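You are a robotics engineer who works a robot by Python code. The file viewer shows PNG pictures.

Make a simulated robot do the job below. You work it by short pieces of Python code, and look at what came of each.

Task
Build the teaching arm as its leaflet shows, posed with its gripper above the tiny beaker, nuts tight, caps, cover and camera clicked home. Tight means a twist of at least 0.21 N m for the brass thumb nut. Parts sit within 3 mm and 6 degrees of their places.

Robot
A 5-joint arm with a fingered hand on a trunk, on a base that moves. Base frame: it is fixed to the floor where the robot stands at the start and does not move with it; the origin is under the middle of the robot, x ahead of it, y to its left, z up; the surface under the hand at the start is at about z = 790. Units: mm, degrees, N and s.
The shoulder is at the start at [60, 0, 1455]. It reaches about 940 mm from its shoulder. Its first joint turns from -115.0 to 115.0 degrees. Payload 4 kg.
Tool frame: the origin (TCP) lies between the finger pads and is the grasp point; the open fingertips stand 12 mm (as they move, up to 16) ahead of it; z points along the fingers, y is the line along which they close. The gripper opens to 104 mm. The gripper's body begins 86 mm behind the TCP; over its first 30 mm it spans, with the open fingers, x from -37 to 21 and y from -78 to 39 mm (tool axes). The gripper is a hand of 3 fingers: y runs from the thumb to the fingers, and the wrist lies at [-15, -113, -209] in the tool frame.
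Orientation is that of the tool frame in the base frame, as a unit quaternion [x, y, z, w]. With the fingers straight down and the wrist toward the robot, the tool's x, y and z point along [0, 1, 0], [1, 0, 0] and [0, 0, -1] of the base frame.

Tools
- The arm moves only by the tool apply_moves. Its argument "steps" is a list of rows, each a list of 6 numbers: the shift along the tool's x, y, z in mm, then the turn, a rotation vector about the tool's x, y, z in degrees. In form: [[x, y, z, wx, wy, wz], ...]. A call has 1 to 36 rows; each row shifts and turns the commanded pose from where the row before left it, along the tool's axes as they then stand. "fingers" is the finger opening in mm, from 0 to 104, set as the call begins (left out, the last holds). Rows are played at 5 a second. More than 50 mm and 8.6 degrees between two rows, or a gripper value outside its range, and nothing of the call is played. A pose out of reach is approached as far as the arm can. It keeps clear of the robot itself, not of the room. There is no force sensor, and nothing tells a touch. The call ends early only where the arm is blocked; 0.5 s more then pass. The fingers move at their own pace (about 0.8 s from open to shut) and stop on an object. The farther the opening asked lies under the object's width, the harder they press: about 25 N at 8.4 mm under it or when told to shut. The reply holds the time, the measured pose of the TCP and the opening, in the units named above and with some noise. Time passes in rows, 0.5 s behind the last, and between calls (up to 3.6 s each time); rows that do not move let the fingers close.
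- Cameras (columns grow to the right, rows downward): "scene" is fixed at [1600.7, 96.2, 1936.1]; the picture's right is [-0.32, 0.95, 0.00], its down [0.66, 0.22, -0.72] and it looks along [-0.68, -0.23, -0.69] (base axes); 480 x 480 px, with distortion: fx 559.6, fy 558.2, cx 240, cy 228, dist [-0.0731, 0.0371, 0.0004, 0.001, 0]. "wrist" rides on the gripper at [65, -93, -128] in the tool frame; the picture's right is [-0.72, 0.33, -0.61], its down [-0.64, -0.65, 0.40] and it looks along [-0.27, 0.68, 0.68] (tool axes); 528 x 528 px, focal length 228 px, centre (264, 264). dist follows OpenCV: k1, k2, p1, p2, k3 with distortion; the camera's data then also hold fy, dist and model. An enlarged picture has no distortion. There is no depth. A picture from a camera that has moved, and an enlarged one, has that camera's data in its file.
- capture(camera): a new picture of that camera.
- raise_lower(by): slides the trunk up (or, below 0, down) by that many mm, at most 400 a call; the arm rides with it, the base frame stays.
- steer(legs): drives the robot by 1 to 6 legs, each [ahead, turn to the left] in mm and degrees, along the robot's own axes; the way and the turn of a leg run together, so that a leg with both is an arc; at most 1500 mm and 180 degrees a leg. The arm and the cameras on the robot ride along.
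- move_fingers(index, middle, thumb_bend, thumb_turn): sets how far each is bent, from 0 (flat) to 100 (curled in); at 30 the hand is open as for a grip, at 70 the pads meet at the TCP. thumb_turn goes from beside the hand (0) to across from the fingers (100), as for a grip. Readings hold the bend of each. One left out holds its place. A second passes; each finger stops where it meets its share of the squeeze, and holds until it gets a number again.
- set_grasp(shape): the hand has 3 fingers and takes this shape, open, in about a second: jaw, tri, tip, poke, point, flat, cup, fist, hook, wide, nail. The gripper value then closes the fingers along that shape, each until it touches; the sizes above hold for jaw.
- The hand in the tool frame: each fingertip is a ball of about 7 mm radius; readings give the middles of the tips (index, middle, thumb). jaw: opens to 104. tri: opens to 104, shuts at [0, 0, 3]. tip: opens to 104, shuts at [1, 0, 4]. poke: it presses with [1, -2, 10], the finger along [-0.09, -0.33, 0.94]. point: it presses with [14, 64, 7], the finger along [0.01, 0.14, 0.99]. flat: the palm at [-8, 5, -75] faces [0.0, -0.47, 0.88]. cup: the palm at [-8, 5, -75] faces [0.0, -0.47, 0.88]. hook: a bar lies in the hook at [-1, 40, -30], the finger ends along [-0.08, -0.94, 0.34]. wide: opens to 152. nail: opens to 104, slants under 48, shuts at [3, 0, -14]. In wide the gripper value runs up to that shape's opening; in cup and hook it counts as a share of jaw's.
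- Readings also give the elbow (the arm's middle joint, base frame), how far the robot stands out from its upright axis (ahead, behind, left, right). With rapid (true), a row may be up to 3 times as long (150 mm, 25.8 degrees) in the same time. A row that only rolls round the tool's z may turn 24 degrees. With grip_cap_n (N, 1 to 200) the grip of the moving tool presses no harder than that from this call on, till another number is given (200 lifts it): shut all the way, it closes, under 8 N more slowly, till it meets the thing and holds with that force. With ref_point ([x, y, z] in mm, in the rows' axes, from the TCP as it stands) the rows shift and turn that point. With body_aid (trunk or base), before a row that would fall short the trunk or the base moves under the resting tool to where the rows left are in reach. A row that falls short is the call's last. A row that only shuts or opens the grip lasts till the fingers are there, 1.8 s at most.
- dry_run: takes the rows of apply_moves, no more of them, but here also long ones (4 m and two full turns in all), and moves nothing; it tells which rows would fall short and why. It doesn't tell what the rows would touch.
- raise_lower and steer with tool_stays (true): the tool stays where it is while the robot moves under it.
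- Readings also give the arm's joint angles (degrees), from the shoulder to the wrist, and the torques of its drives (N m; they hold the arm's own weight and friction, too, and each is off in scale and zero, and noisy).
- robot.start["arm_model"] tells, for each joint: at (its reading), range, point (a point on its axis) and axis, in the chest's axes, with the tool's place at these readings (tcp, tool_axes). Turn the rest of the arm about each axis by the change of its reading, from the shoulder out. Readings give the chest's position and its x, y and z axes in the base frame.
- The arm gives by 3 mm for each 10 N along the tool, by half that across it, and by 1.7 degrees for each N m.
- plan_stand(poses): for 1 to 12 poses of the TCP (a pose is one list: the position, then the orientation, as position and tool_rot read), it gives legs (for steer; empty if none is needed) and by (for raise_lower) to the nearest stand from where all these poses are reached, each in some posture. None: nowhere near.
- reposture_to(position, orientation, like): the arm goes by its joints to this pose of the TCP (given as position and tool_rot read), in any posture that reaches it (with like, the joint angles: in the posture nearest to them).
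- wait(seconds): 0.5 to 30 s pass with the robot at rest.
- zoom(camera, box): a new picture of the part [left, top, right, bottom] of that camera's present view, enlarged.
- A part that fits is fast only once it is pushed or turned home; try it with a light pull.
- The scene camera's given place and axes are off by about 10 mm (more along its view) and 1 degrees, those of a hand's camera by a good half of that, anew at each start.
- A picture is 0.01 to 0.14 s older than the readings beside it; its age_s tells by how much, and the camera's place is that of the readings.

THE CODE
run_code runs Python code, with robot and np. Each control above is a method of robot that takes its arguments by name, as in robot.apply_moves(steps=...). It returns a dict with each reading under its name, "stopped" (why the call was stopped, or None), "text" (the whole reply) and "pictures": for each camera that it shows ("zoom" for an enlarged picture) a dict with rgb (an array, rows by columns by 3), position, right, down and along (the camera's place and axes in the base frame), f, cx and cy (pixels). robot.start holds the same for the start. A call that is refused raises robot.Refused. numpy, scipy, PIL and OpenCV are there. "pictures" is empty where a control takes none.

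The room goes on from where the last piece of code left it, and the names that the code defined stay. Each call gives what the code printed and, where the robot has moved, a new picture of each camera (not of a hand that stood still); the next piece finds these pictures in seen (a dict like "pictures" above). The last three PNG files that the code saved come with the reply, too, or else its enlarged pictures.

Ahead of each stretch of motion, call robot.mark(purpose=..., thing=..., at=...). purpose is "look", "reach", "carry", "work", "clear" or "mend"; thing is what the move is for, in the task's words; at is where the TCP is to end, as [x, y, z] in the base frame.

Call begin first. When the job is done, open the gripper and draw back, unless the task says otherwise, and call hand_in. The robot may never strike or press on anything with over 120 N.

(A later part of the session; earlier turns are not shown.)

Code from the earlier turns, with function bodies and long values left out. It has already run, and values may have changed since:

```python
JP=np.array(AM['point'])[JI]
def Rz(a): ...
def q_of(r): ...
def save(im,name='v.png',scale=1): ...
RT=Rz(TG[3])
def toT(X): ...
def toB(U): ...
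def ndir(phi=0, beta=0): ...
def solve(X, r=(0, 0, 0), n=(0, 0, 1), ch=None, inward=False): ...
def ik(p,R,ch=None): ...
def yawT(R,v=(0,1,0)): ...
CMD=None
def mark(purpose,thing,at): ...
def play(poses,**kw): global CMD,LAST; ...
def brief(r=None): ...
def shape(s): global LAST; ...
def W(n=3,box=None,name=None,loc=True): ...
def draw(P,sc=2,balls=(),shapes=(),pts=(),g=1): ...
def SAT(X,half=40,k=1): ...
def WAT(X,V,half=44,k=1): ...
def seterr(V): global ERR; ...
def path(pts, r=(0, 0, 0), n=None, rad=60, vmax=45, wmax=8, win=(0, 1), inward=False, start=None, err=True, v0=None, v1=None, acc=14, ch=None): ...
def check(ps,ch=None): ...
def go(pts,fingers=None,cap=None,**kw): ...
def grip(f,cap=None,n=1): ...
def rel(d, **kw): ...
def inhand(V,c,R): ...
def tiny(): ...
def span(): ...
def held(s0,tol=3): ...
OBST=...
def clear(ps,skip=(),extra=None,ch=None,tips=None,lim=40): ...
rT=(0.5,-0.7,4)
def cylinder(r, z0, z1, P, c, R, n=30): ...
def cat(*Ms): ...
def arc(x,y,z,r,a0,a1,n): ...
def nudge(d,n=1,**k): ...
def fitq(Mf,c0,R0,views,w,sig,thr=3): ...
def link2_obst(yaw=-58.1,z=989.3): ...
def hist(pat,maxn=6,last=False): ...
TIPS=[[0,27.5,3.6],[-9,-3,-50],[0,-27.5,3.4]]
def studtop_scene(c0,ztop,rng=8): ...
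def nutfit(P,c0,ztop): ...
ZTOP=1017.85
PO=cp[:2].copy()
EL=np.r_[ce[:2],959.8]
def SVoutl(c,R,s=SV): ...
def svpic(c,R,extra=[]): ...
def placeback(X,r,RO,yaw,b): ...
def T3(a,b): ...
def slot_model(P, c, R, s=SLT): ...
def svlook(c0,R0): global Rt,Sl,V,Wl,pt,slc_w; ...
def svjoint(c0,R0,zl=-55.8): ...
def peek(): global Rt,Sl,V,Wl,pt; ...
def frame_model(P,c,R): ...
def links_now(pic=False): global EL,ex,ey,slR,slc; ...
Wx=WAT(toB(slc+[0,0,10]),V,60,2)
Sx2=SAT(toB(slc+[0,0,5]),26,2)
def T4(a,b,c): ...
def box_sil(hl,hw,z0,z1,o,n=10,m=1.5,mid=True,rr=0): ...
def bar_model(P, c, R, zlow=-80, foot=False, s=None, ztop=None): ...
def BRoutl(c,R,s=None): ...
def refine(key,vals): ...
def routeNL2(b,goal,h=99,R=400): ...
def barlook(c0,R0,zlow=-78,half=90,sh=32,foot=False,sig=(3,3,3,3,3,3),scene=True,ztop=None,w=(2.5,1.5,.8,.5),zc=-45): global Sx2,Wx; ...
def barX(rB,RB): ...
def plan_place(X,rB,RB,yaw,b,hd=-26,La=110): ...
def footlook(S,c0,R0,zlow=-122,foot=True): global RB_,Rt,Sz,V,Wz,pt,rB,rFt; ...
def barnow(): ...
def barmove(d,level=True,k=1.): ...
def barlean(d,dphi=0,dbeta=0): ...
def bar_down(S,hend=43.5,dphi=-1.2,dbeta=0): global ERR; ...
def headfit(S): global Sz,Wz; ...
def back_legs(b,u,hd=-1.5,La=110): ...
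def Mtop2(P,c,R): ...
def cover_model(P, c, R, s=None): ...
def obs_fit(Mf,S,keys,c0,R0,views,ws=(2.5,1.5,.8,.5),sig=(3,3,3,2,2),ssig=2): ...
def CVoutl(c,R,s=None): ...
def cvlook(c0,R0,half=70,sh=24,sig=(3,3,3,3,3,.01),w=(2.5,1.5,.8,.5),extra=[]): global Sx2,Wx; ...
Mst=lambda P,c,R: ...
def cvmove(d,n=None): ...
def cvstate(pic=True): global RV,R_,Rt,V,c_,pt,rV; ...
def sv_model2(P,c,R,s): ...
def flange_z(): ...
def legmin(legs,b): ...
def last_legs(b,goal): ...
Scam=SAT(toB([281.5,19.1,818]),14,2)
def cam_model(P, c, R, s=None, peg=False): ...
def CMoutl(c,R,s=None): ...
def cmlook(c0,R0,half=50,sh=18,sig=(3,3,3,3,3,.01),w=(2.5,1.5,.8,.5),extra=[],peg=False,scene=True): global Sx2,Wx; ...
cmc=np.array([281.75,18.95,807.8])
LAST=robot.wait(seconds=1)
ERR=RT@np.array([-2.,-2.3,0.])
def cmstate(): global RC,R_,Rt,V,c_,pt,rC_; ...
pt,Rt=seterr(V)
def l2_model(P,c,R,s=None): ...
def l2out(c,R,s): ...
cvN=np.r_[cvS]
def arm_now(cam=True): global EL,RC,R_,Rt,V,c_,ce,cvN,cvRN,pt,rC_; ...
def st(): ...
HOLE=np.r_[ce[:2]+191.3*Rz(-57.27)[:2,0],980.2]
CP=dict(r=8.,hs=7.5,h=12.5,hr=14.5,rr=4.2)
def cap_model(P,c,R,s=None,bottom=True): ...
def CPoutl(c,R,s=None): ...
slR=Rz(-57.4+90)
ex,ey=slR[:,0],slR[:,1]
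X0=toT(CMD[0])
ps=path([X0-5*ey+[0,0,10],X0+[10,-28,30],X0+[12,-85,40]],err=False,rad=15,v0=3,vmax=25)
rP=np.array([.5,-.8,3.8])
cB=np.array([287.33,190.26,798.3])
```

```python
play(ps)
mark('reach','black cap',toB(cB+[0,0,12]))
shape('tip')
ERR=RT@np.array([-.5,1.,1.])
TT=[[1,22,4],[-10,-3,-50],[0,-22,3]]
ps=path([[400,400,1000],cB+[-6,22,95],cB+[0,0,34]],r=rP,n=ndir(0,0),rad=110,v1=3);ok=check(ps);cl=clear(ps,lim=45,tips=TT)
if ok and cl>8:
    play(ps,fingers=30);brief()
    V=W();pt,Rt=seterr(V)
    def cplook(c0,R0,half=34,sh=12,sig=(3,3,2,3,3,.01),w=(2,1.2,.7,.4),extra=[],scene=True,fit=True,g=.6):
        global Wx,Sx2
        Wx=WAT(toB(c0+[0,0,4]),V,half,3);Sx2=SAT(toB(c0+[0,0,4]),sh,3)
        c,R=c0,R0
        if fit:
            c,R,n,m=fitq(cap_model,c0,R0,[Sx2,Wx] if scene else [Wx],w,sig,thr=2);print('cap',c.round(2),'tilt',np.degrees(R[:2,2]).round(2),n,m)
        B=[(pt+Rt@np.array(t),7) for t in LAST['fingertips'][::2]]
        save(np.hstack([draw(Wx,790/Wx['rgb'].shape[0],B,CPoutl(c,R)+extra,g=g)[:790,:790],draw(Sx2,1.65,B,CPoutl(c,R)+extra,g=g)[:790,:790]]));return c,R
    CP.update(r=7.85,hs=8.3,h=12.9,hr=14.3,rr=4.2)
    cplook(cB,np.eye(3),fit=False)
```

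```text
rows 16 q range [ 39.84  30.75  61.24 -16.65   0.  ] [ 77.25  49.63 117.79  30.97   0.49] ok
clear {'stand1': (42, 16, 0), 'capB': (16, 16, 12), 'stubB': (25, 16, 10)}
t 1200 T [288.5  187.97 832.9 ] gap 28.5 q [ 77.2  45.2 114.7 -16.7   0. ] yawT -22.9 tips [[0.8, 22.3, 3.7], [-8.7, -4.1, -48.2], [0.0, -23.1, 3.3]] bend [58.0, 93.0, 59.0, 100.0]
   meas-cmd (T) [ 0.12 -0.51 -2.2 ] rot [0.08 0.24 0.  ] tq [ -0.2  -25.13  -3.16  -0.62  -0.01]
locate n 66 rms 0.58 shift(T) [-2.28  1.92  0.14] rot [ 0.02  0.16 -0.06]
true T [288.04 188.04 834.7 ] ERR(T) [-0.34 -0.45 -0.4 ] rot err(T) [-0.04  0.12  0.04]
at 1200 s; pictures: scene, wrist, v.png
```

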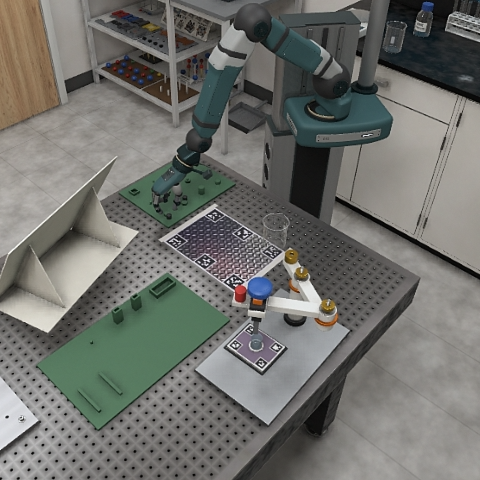

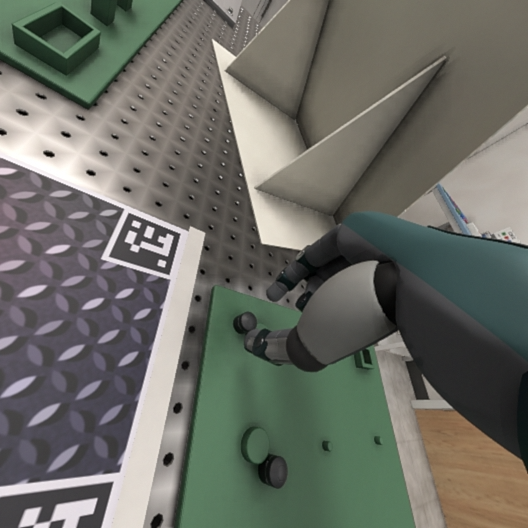

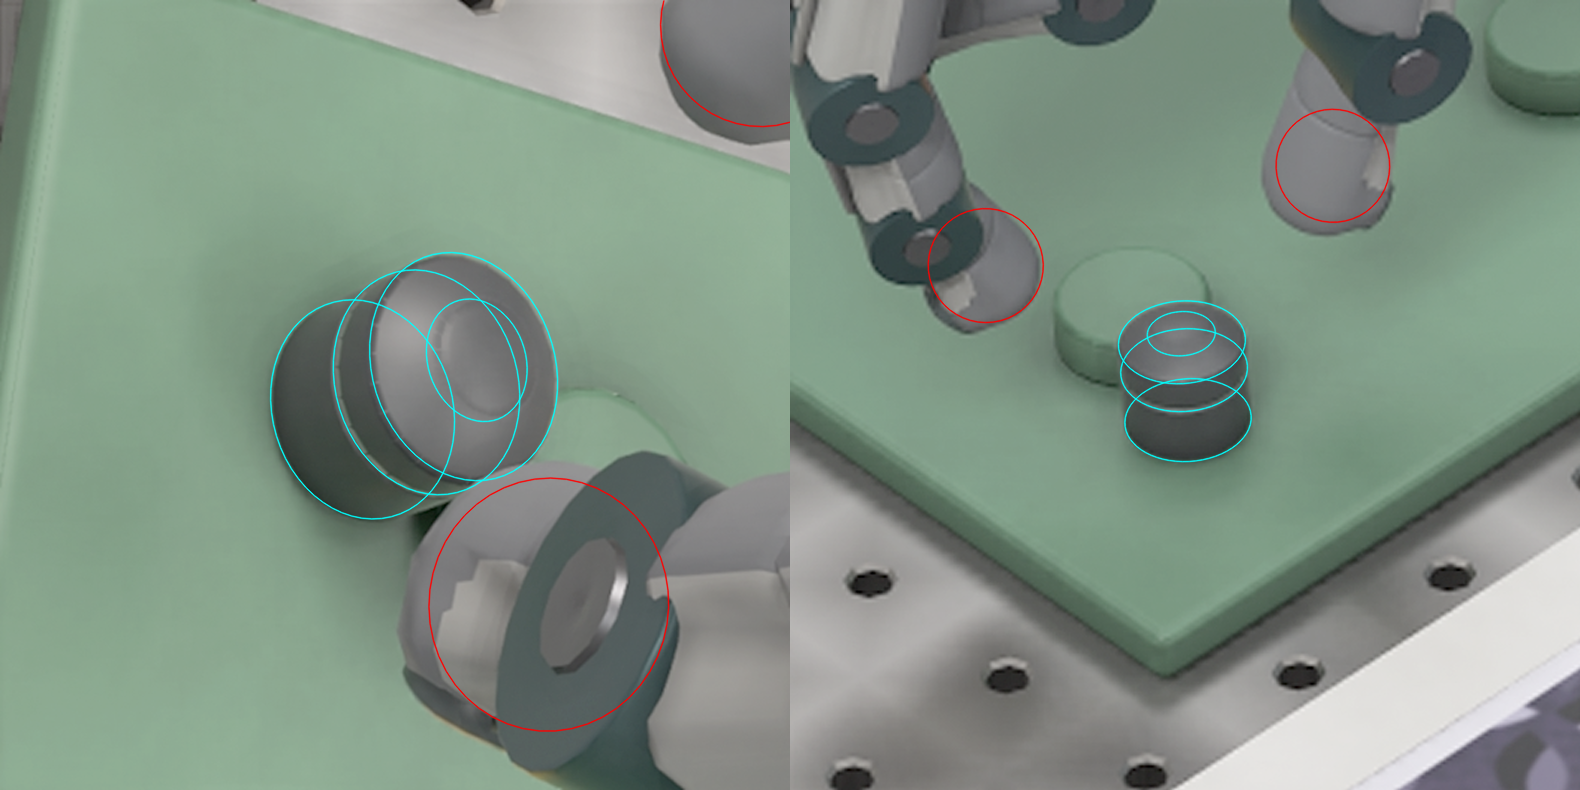

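```python
cB,_,s_=obs_fit(cap_model,CP,['r','h'],cB,np.eye(3),[Sx2,Wx],ws=(1,.7,.4),sig=(2,2,1,.01,.01),ssig=.5)
cp,Pp=studtop_scene(PO,990.8,1.5);print('nut1',nutfit(Pp,np.r_[cp[:2],976.6],990.8))
ce,Pe=studtop_scene(EL[:2],ZTOP,1.5);print('nut2',nutfit(Pe,np.r_[ce[:2],1003.9],ZTOP))
Sc=SAT(toB([478,685,1000]),24,3)
c1,R1,n,m=fitq(cam_model,np.r_[HOLE[:2],980.2],np.eye(3),[Sc],(2,1.2,.7,.4),(3,3,.01,2,2,.01),thr=2);print('camera',c1.round(2),np.degrees(R1[:2,2]).round(1),n,m,np.linalg.norm((c1-ce)[:2]),np.degrees(np.arctan2(*(c1-ce)[1::-1])))
c2,R2,n,m=fitq(cover_model,np.r_[cvN[:2],1016.9],np.eye(3),[Sc],(2,1.2,.7,.4),(3,3,.01,2,2,.01),thr=2);print('cover',c2.round(2),np.degrees(R2[:2,2]).round(1),n,m,np.linalg.norm((c2-ce)[:2]),np.degrees(np.arctan2(*(c2-ce)[1::-1])))
Sall=SAT(toB([420,730,930]),64,1)
save(np.hstack([draw(Sc,1.65,(),CMoutl(c1,R1)+CVoutl(c2,R2),g=.8)[:790,:790],draw(Sall,1.65,g=.9)[:790,:790]]),'a.png')
save(np.hstack([draw(Pp,1.6,g=.9),draw(Pe,1.6,g=.9)]),'b.png')
```

```text
[287.21 190.05 797.43] tilt [ 0. -0.] {'r': np.float64(7.9), 'hs': 8.3, 'h': np.float64(13.78), 'hr': 14.3, 'rr': 4.2} 155 163
[328.3  710.17 990.8 ] 54 55
nut1 (np.float64(976.6), np.float64(25.6), 94, 127, 'facet 25.2')
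[ 388.01  825.2  1017.85] 58 59
nut2 (np.float64(1004.34), np.float64(24.3), 83, 134, 'facet 22.4')
camera [492.35 664.88 980.2 ] [-4.2 -3.7] 104 109 191.29145829510955 -56.943529327326054
cover [ 468.95  698.85 1016.9 ] [ 0.3 -0. ] 129 150 150.05826761143308 -57.356211342657666
at 1200 s; pictures: a.png, b.png
```

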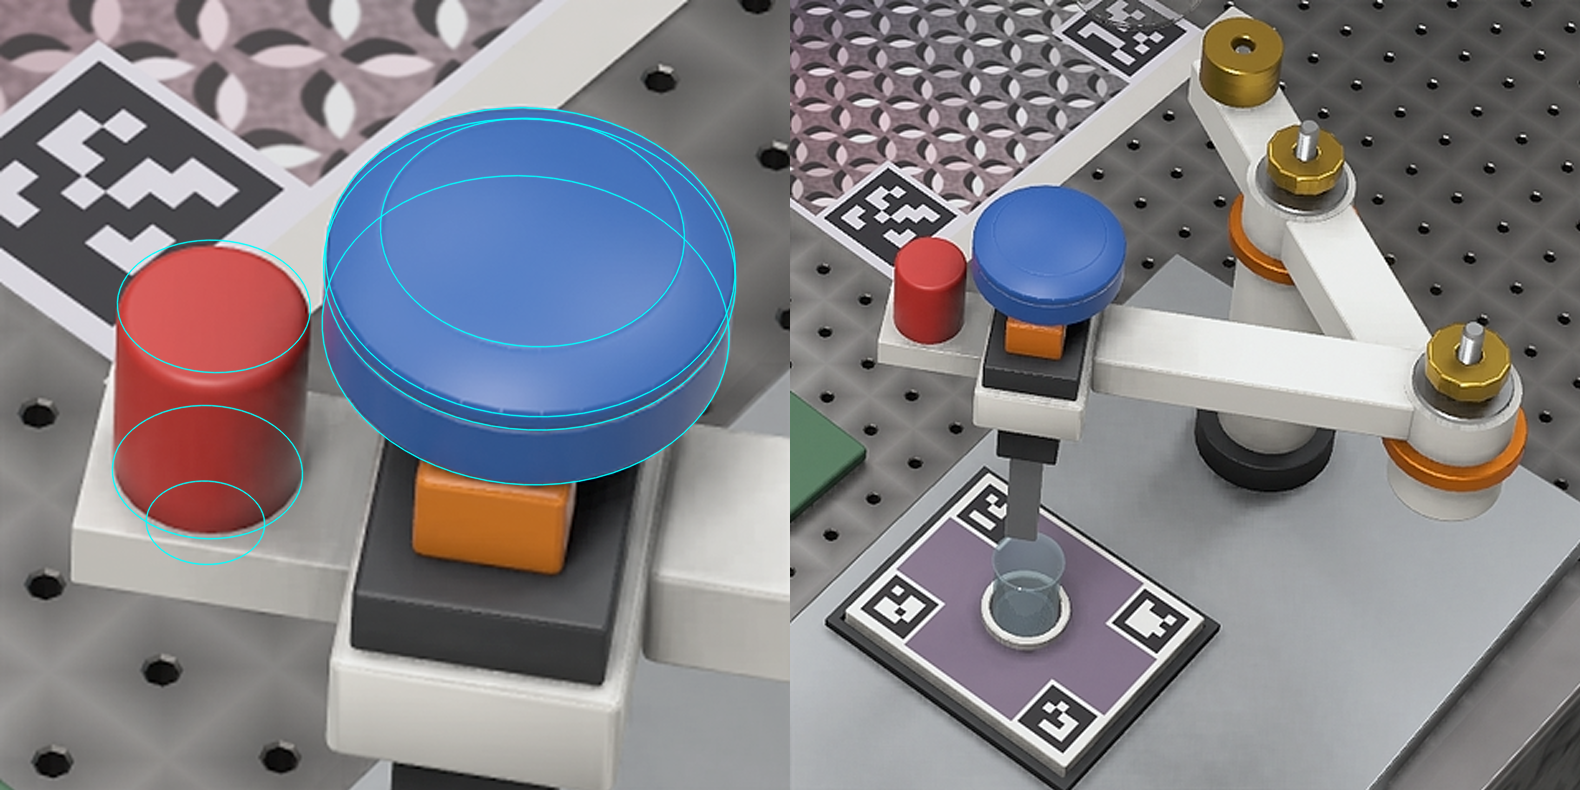

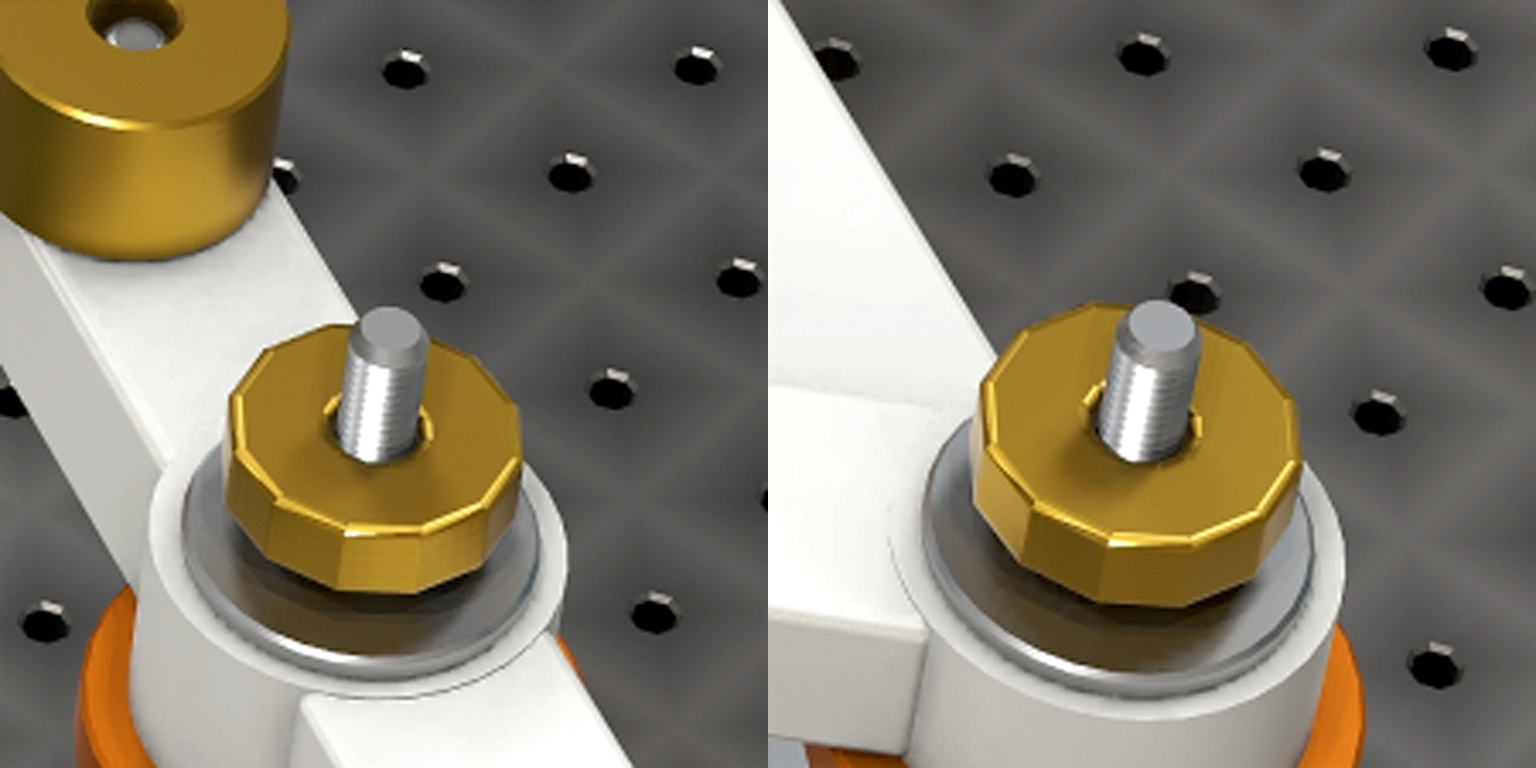

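```python
print(cmc,toT(Sc['position']))
hist('CM\\s*=|CM\\.update|cmc',6)
for P,c0 in((Scam,np.array(cmc,float)),(Sc,np.r_[HOLE[:2],980.2])):
    for sg in((3,3,.01,2,2,.01),(3,3,.01,.01,.01,.01)):
        c,R,n,m=fitq(cam_model,c0,np.eye(3),[P],(2,1.2,.7,.4),sg,thr=2);print(c.round(2),np.degrees(R[:2,2]).round(1),n,m)
Sd=SAT(toB([*HOLE[:2],992]),13,4)
save(np.hstack([draw(Scam,1.65,(),CMoutl(np.array(cmc,float),np.eye(3)),g=.8)[:790,:790],draw(Sd,1.65,(),CMoutl(np.r_[HOLE[:2],980.2],np.eye(3))+[('c',[*HOLE,8.45])],g=.8)[:790,:790]]),'a.png')
save(np.hstack([draw(Scam,1.65,g=.8)[:790,:790],draw(Sd,1.65,g=.8)[:790,:790]]),'b.png')
```

```text
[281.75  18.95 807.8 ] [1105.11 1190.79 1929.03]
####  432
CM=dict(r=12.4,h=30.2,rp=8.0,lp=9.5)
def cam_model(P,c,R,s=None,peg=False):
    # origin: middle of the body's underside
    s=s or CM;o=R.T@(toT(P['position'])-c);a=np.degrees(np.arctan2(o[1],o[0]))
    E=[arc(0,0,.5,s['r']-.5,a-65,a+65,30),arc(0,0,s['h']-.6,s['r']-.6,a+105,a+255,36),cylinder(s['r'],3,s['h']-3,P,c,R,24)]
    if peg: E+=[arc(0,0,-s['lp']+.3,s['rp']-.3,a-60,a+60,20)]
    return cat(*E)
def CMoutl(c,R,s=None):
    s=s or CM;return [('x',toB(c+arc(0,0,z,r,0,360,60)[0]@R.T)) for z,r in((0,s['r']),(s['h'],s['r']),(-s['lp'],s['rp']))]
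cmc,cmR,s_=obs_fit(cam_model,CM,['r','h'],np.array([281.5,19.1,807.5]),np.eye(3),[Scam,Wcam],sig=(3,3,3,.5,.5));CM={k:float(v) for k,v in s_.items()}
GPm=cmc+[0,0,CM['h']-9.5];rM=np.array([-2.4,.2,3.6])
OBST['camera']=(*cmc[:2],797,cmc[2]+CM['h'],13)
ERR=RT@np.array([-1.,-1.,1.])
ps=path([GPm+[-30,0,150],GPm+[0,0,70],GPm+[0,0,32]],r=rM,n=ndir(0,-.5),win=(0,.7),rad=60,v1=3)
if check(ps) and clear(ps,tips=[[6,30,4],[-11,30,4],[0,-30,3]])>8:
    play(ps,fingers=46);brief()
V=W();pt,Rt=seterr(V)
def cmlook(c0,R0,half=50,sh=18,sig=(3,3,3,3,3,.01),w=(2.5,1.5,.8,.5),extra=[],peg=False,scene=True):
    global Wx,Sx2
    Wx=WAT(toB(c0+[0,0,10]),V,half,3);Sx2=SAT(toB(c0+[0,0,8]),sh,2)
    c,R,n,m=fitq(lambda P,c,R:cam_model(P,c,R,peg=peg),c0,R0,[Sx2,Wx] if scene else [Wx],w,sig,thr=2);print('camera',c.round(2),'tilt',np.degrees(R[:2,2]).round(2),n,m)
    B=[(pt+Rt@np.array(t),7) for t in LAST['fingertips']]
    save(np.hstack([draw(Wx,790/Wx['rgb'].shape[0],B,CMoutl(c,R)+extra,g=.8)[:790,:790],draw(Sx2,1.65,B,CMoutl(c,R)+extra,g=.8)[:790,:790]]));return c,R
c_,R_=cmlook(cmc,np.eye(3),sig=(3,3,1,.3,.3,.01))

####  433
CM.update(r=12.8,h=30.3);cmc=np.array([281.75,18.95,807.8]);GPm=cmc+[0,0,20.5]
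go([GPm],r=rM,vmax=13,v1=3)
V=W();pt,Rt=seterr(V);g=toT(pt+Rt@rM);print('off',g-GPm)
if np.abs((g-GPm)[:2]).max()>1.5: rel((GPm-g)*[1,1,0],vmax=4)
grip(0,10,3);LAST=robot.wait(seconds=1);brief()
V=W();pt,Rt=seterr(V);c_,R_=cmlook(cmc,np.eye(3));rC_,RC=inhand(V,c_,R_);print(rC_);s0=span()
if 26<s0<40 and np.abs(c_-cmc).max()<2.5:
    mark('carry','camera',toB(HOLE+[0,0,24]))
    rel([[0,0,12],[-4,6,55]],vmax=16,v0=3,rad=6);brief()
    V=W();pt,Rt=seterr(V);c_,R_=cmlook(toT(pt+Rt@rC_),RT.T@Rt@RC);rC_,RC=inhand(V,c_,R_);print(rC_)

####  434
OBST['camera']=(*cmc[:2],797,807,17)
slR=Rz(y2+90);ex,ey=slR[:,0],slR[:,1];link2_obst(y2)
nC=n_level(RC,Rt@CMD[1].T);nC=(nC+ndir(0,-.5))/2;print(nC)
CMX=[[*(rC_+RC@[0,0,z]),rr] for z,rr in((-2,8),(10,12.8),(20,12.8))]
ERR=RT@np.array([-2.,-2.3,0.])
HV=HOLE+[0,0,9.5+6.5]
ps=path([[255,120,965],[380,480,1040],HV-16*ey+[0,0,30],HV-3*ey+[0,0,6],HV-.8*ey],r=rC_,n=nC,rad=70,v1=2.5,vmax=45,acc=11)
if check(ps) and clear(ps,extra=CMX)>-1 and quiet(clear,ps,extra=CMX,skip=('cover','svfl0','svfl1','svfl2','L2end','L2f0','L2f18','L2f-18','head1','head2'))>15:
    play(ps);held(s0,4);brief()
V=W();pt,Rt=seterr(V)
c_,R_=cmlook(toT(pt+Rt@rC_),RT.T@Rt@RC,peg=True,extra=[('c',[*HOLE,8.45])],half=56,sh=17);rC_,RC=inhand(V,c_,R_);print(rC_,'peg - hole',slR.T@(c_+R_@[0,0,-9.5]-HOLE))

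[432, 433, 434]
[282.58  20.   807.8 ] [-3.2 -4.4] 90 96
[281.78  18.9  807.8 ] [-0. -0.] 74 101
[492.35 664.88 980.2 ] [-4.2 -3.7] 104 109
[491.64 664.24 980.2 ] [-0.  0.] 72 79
at 1200 s; pictures: a.png, b.png
```

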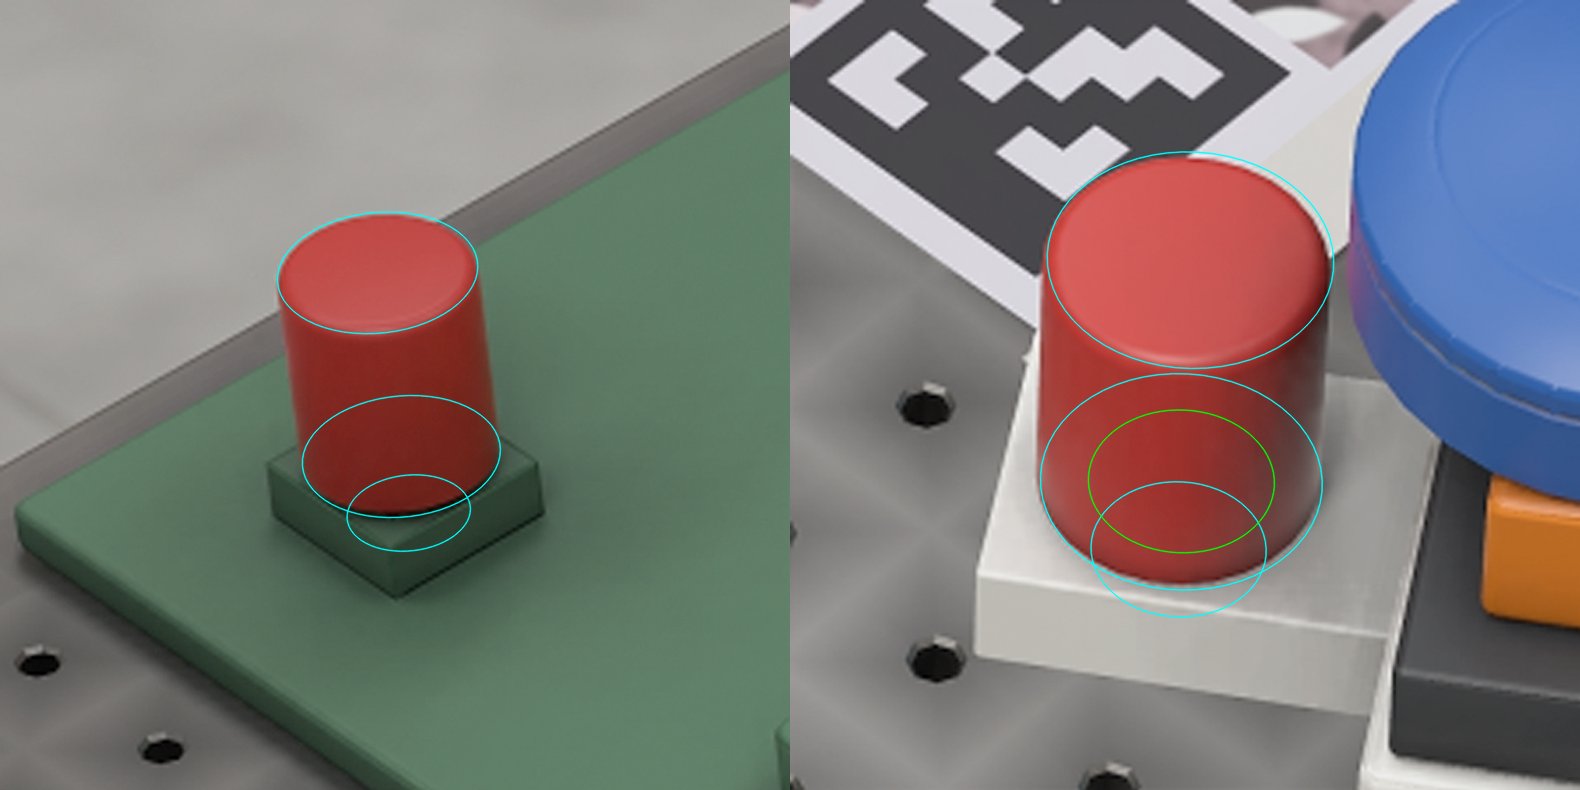

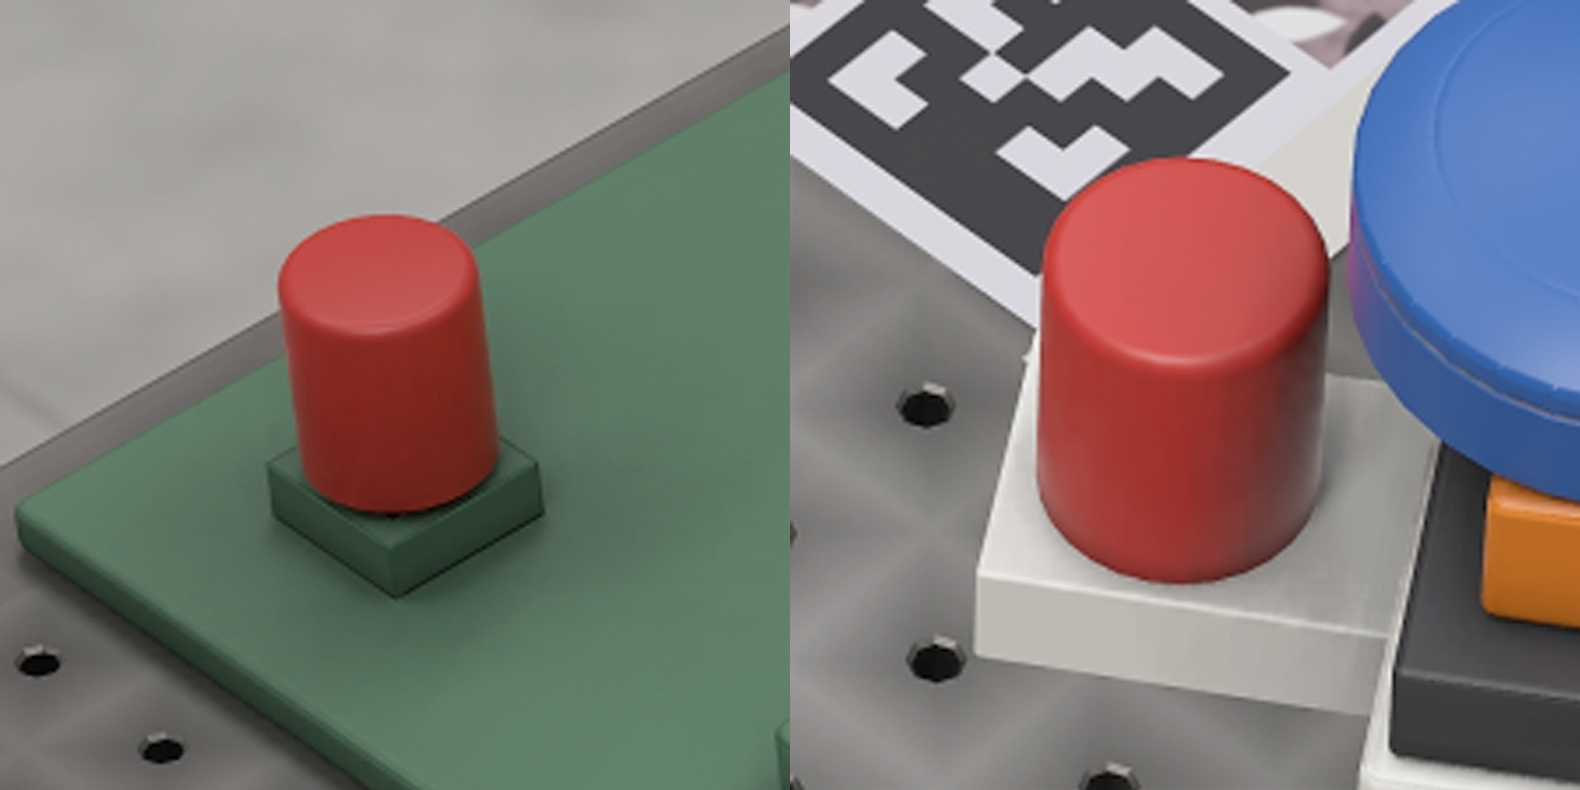

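```python
CP.update(r=7.9,hs=8.5,h=13.1,hr=14.6,rr=3.6)
cB=np.array([287.25,190.1,798.1]);rP=np.array([.5,-.7,3.6]);GPc=cB+[0,0,9.0]
go([GPc+[0,0,.6]],r=rP,vmax=11,v1=2.5)
V=W();pt,Rt=seterr(V);g=toT(pt+Rt@rP);print('off',g-GPc,'in tool axes',Rt.T@RT@(g-GPc));brief()
c_,R_=cplook(cB,np.eye(3),fit=False)
```

```text
locate n 55 rms 0.43 shift(T) [-1.47  0.64  1.32] rot [-0.03  0.09 -0.12]
true T [287.06 189.63 812.66] ERR(T) [-0.98 -0.18  0.97] rot err(T) [ 0.03  0.11 -0.03]
off [-0.65  0.27  1.97] in tool axes [-0.   -0.7  -1.96]
t 1201 T [288.12 190.1  810.9 ] gap 28.5 q [ 77.1  48.6 113.7 -19.1   0.1] yawT -22.8 tips [[0.8, 22.3, 3.7], [-8.7, -4.1, -48.2], [0.0, -23.1, 3.3]] bend [58.0, 93.0, 59.0, 100.0]
   meas-cmd (T) [ 0.08  0.29 -0.8 ] rot [ 0.16  0.16 -0.01] tq [ -0.53 -25.06  -3.54  -0.67  -0.01]
at 1201 s; pictures: scene, wrist, v.png
```

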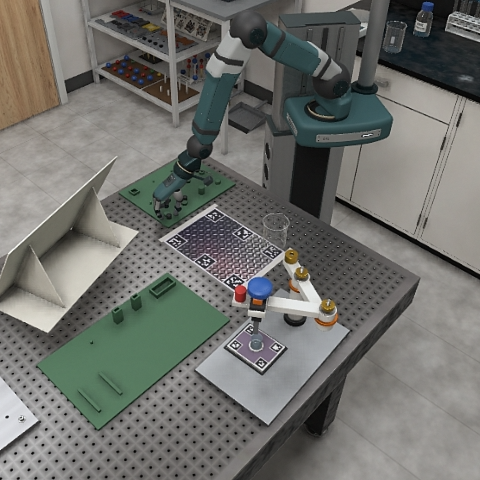

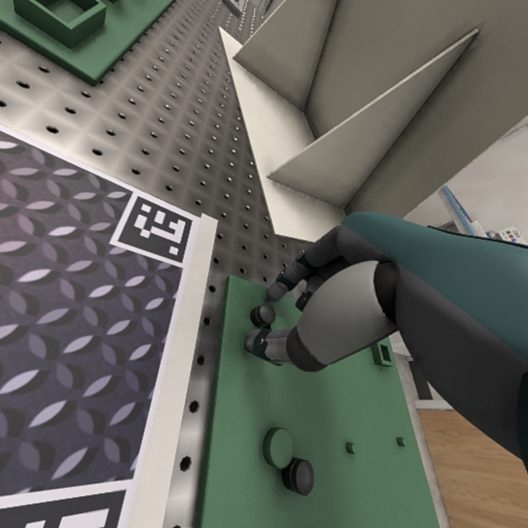

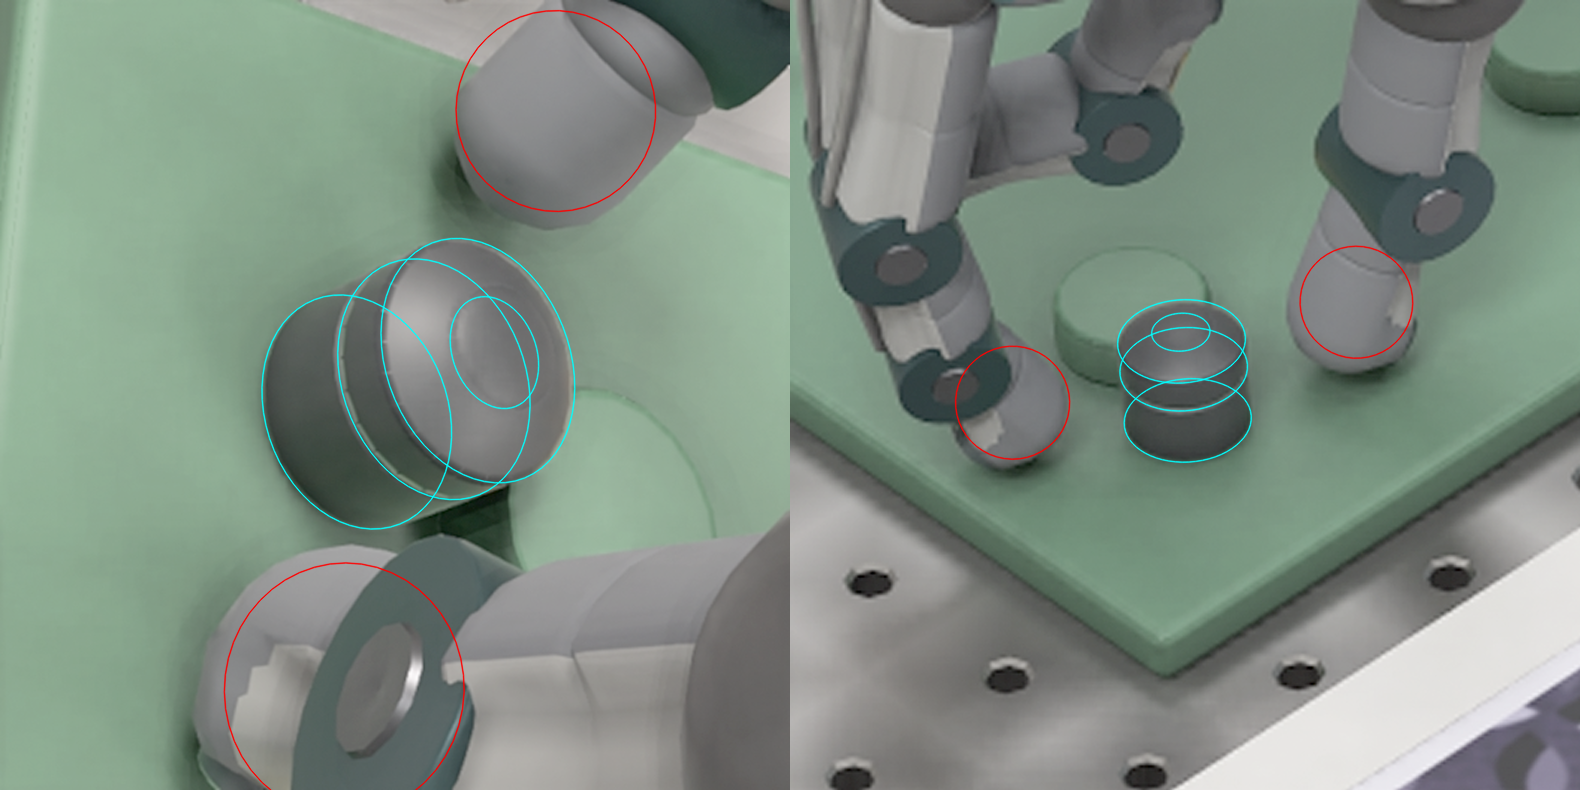

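```python
nudge([.5,-.2,-1.3],1)
grip(0,8,3);LAST=robot.wait(seconds=.5);brief()
V=W();pt,Rt=seterr(V);c_,R_=cplook(cB,np.eye(3),sig=(3,3,1,3,3,.01));rC_,RC=inhand(V,c_,R_);s0=span();print(rC_,s0)
```

```text
t 1204 T [287.78 189.63 810.8 ] gap 11.2 q [ 77.1  48.8 113.6 -19.4   0.1] yawT -22.9 tips [[0.8, 12.9, 4.3], [-9.2, -2.9, -51.5], [0.2, -13.0, 3.5]] bend [65.0, 96.0, 66.0, 100.0]
   meas-cmd (T) [-0.76  0.01  0.4 ] rot [ 0.08  0.08 -0.12] tq [ -0.26 -24.31  -2.67  -0.3   -0.01]
locate n 57 rms 0.40 shift(T) [-1.66  0.68  0.81] rot [-0.04  0.03 -0.15]
true T [287.85 189.62 811.6 ] ERR(T) [-0.69  0.01  1.2 ] rot err(T) [-0.01 -0.07 -0.05]
cap [288.32 189.44 795.41] tilt [-3.52 -4.96] 71 99
[ 0.01  0.49 16.19] 25.9
at 1204 s; pictures: scene, wrist, v.png
```

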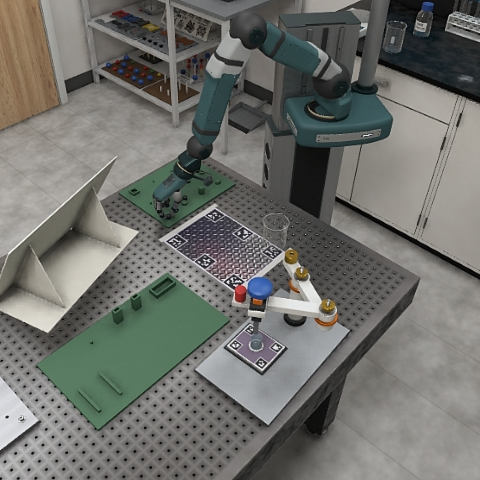

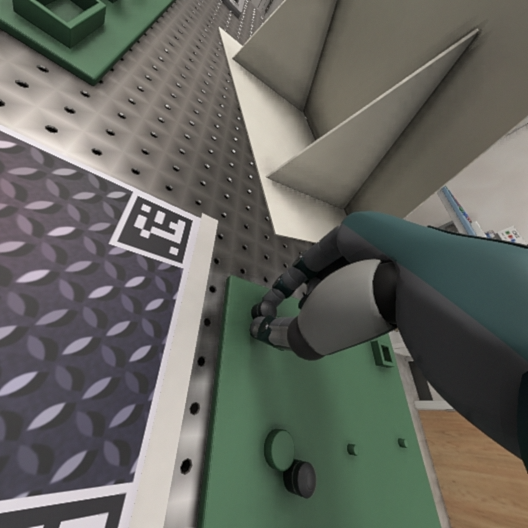

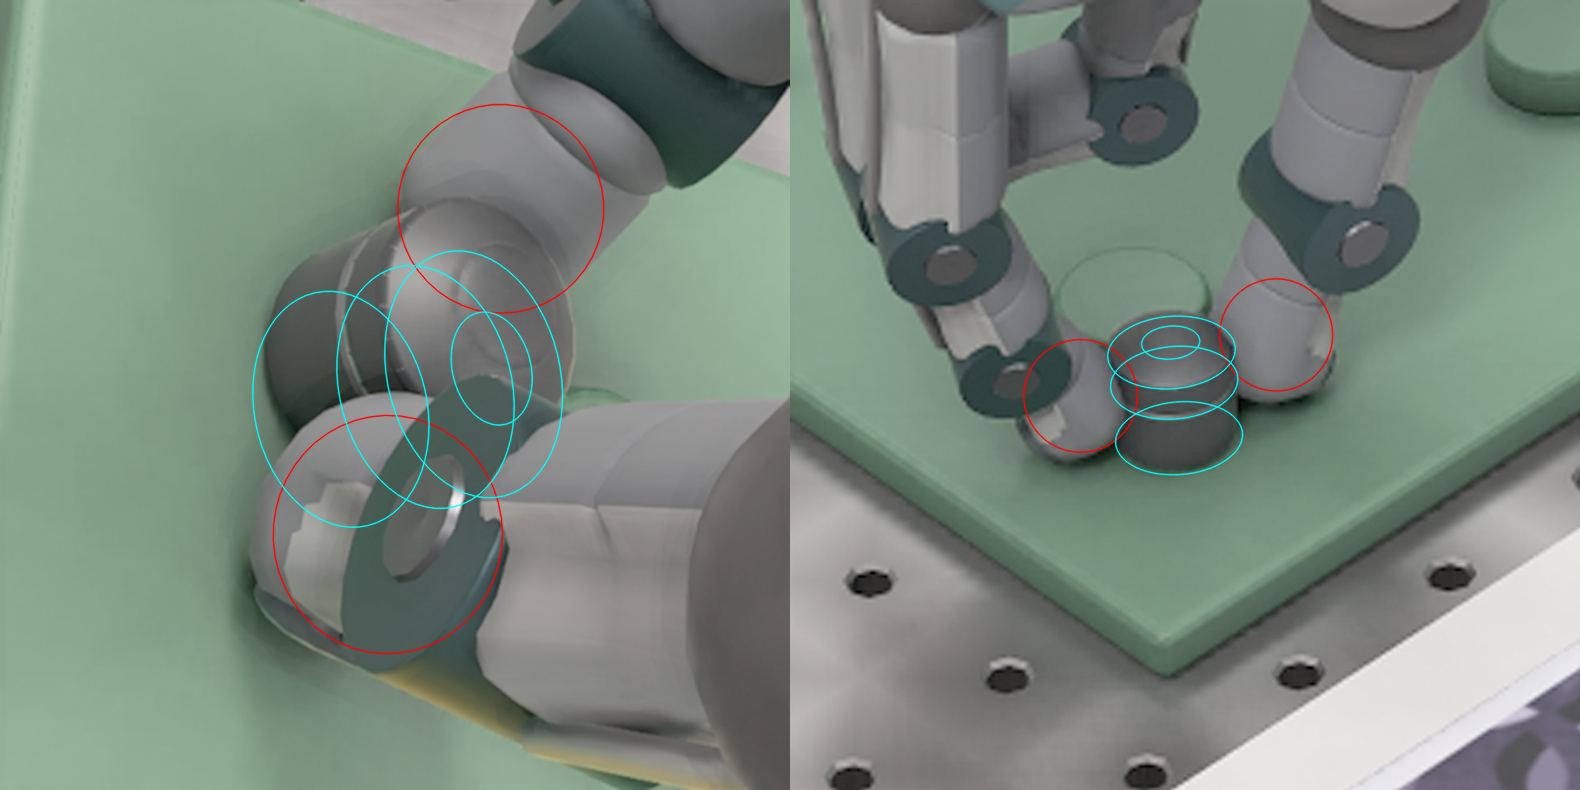

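```python
mark('carry','black cap',toB([*ce[:2],ZTOP+14]))
rel([[0,0,10],[0,8,40]],vmax=14,v0=3,rad=6);held(s0,3);brief()
V=W();pt,Rt=seterr(V)
def visible(P,Xb,balls):
    o=P['position'];d=Xb-o;L=np.linalg.norm(d,axis=1);d=d/L[:,None];ok=np.ones(len(Xb),bool)
    for C,r in balls:
        t=(C-o)@d.T;dist=np.linalg.norm(o+d*t[:,None]-C,axis=1);ok&=~((dist<r)&(t<L))
    return ok
def tipballs():
    T=np.array(LAST['fingertips']);B=[]
    for t,s in((T[0],1),(T[2],-1)):
        for k,r in((0,8.3),(1,8.6),(2,10),(3,10.5),(4,10.5)): B.append((pt+Rt@(t+[0,s*(.3+3.2*k),1.2-6*k]),r))
    return B
def cap_model2(P,c,R,s=None):
    s=s or CP;o=R.T@(toT(P['position'])-c);a=np.degrees(np.arctan2(o[1],o[0]))
    X,T=cat(arc(0,0,s['h']-.1,s['r']-.2,a-80,a+80,40),arc(0,0,s['h']-.2,s['r']-.15,a+95,a+265,36),cylinder(s['r'],1.2,s['h']-1,P,c,R,24),arc(0,0,.25,s['r']-.25,a-85,a+85,48))
    ok=visible(P,toB(CPREF[0]+X@CPREF[1].T),tipballs());return X[ok],T[ok]
g=toT(pt+Rt@np.array([.5,.8,13.5]));CPREF=(g,np.eye(3))
c_,R_=cplook(g,np.eye(3),fit=False,half=26,sh=9)
X,_=cap_model2(Wx,g,np.eye(3));X2,_=cap_model2(Sx2,g,np.eye(3))
save(np.hstack([draw(Wx,1.5,(),(),toB(g+X),g=.6)[:790,:790],draw(Sx2,1.65,(),(),toB(g+X2),g=.6)[:790,:790]]),'a.png')
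save(np.hstack([draw(Wx,1.5,g=.6)[:790,:790],draw(Sx2,1.65,g=.6)[:790,:790]]),'b.png')
```

```text
t 1205 T [288.69 196.34 849.6 ] gap 10.7 q [ 76.3  42.3 116.4 -15.8   0.3] yawT -22.4 tips [[1.0, 13.2, 4.0], [-9.0, -4.2, -54.8], [0.2, -12.6, 2.3]] bend [64.0, 99.0, 66.0, 100.0]
   meas-cmd (T) [ 0.15 -1.27 -0.8 ] rot [ 0.24 -0.08 -0.39] tq [ -0.1  -24.07  -3.58  -0.53   0.02]
locate n 73 rms 0.35 shift(T) [-1.96  0.81 -0.16] rot [-0.04  0.14 -0.11]
true T [287.19 197.47 851.15] ERR(T) [-1.35 -0.14  0.75] rot err(T) [ 0.06 -0.17 -0.24]
at 1205 s; pictures: scene, wrist, v.png, a.png, b.png
```

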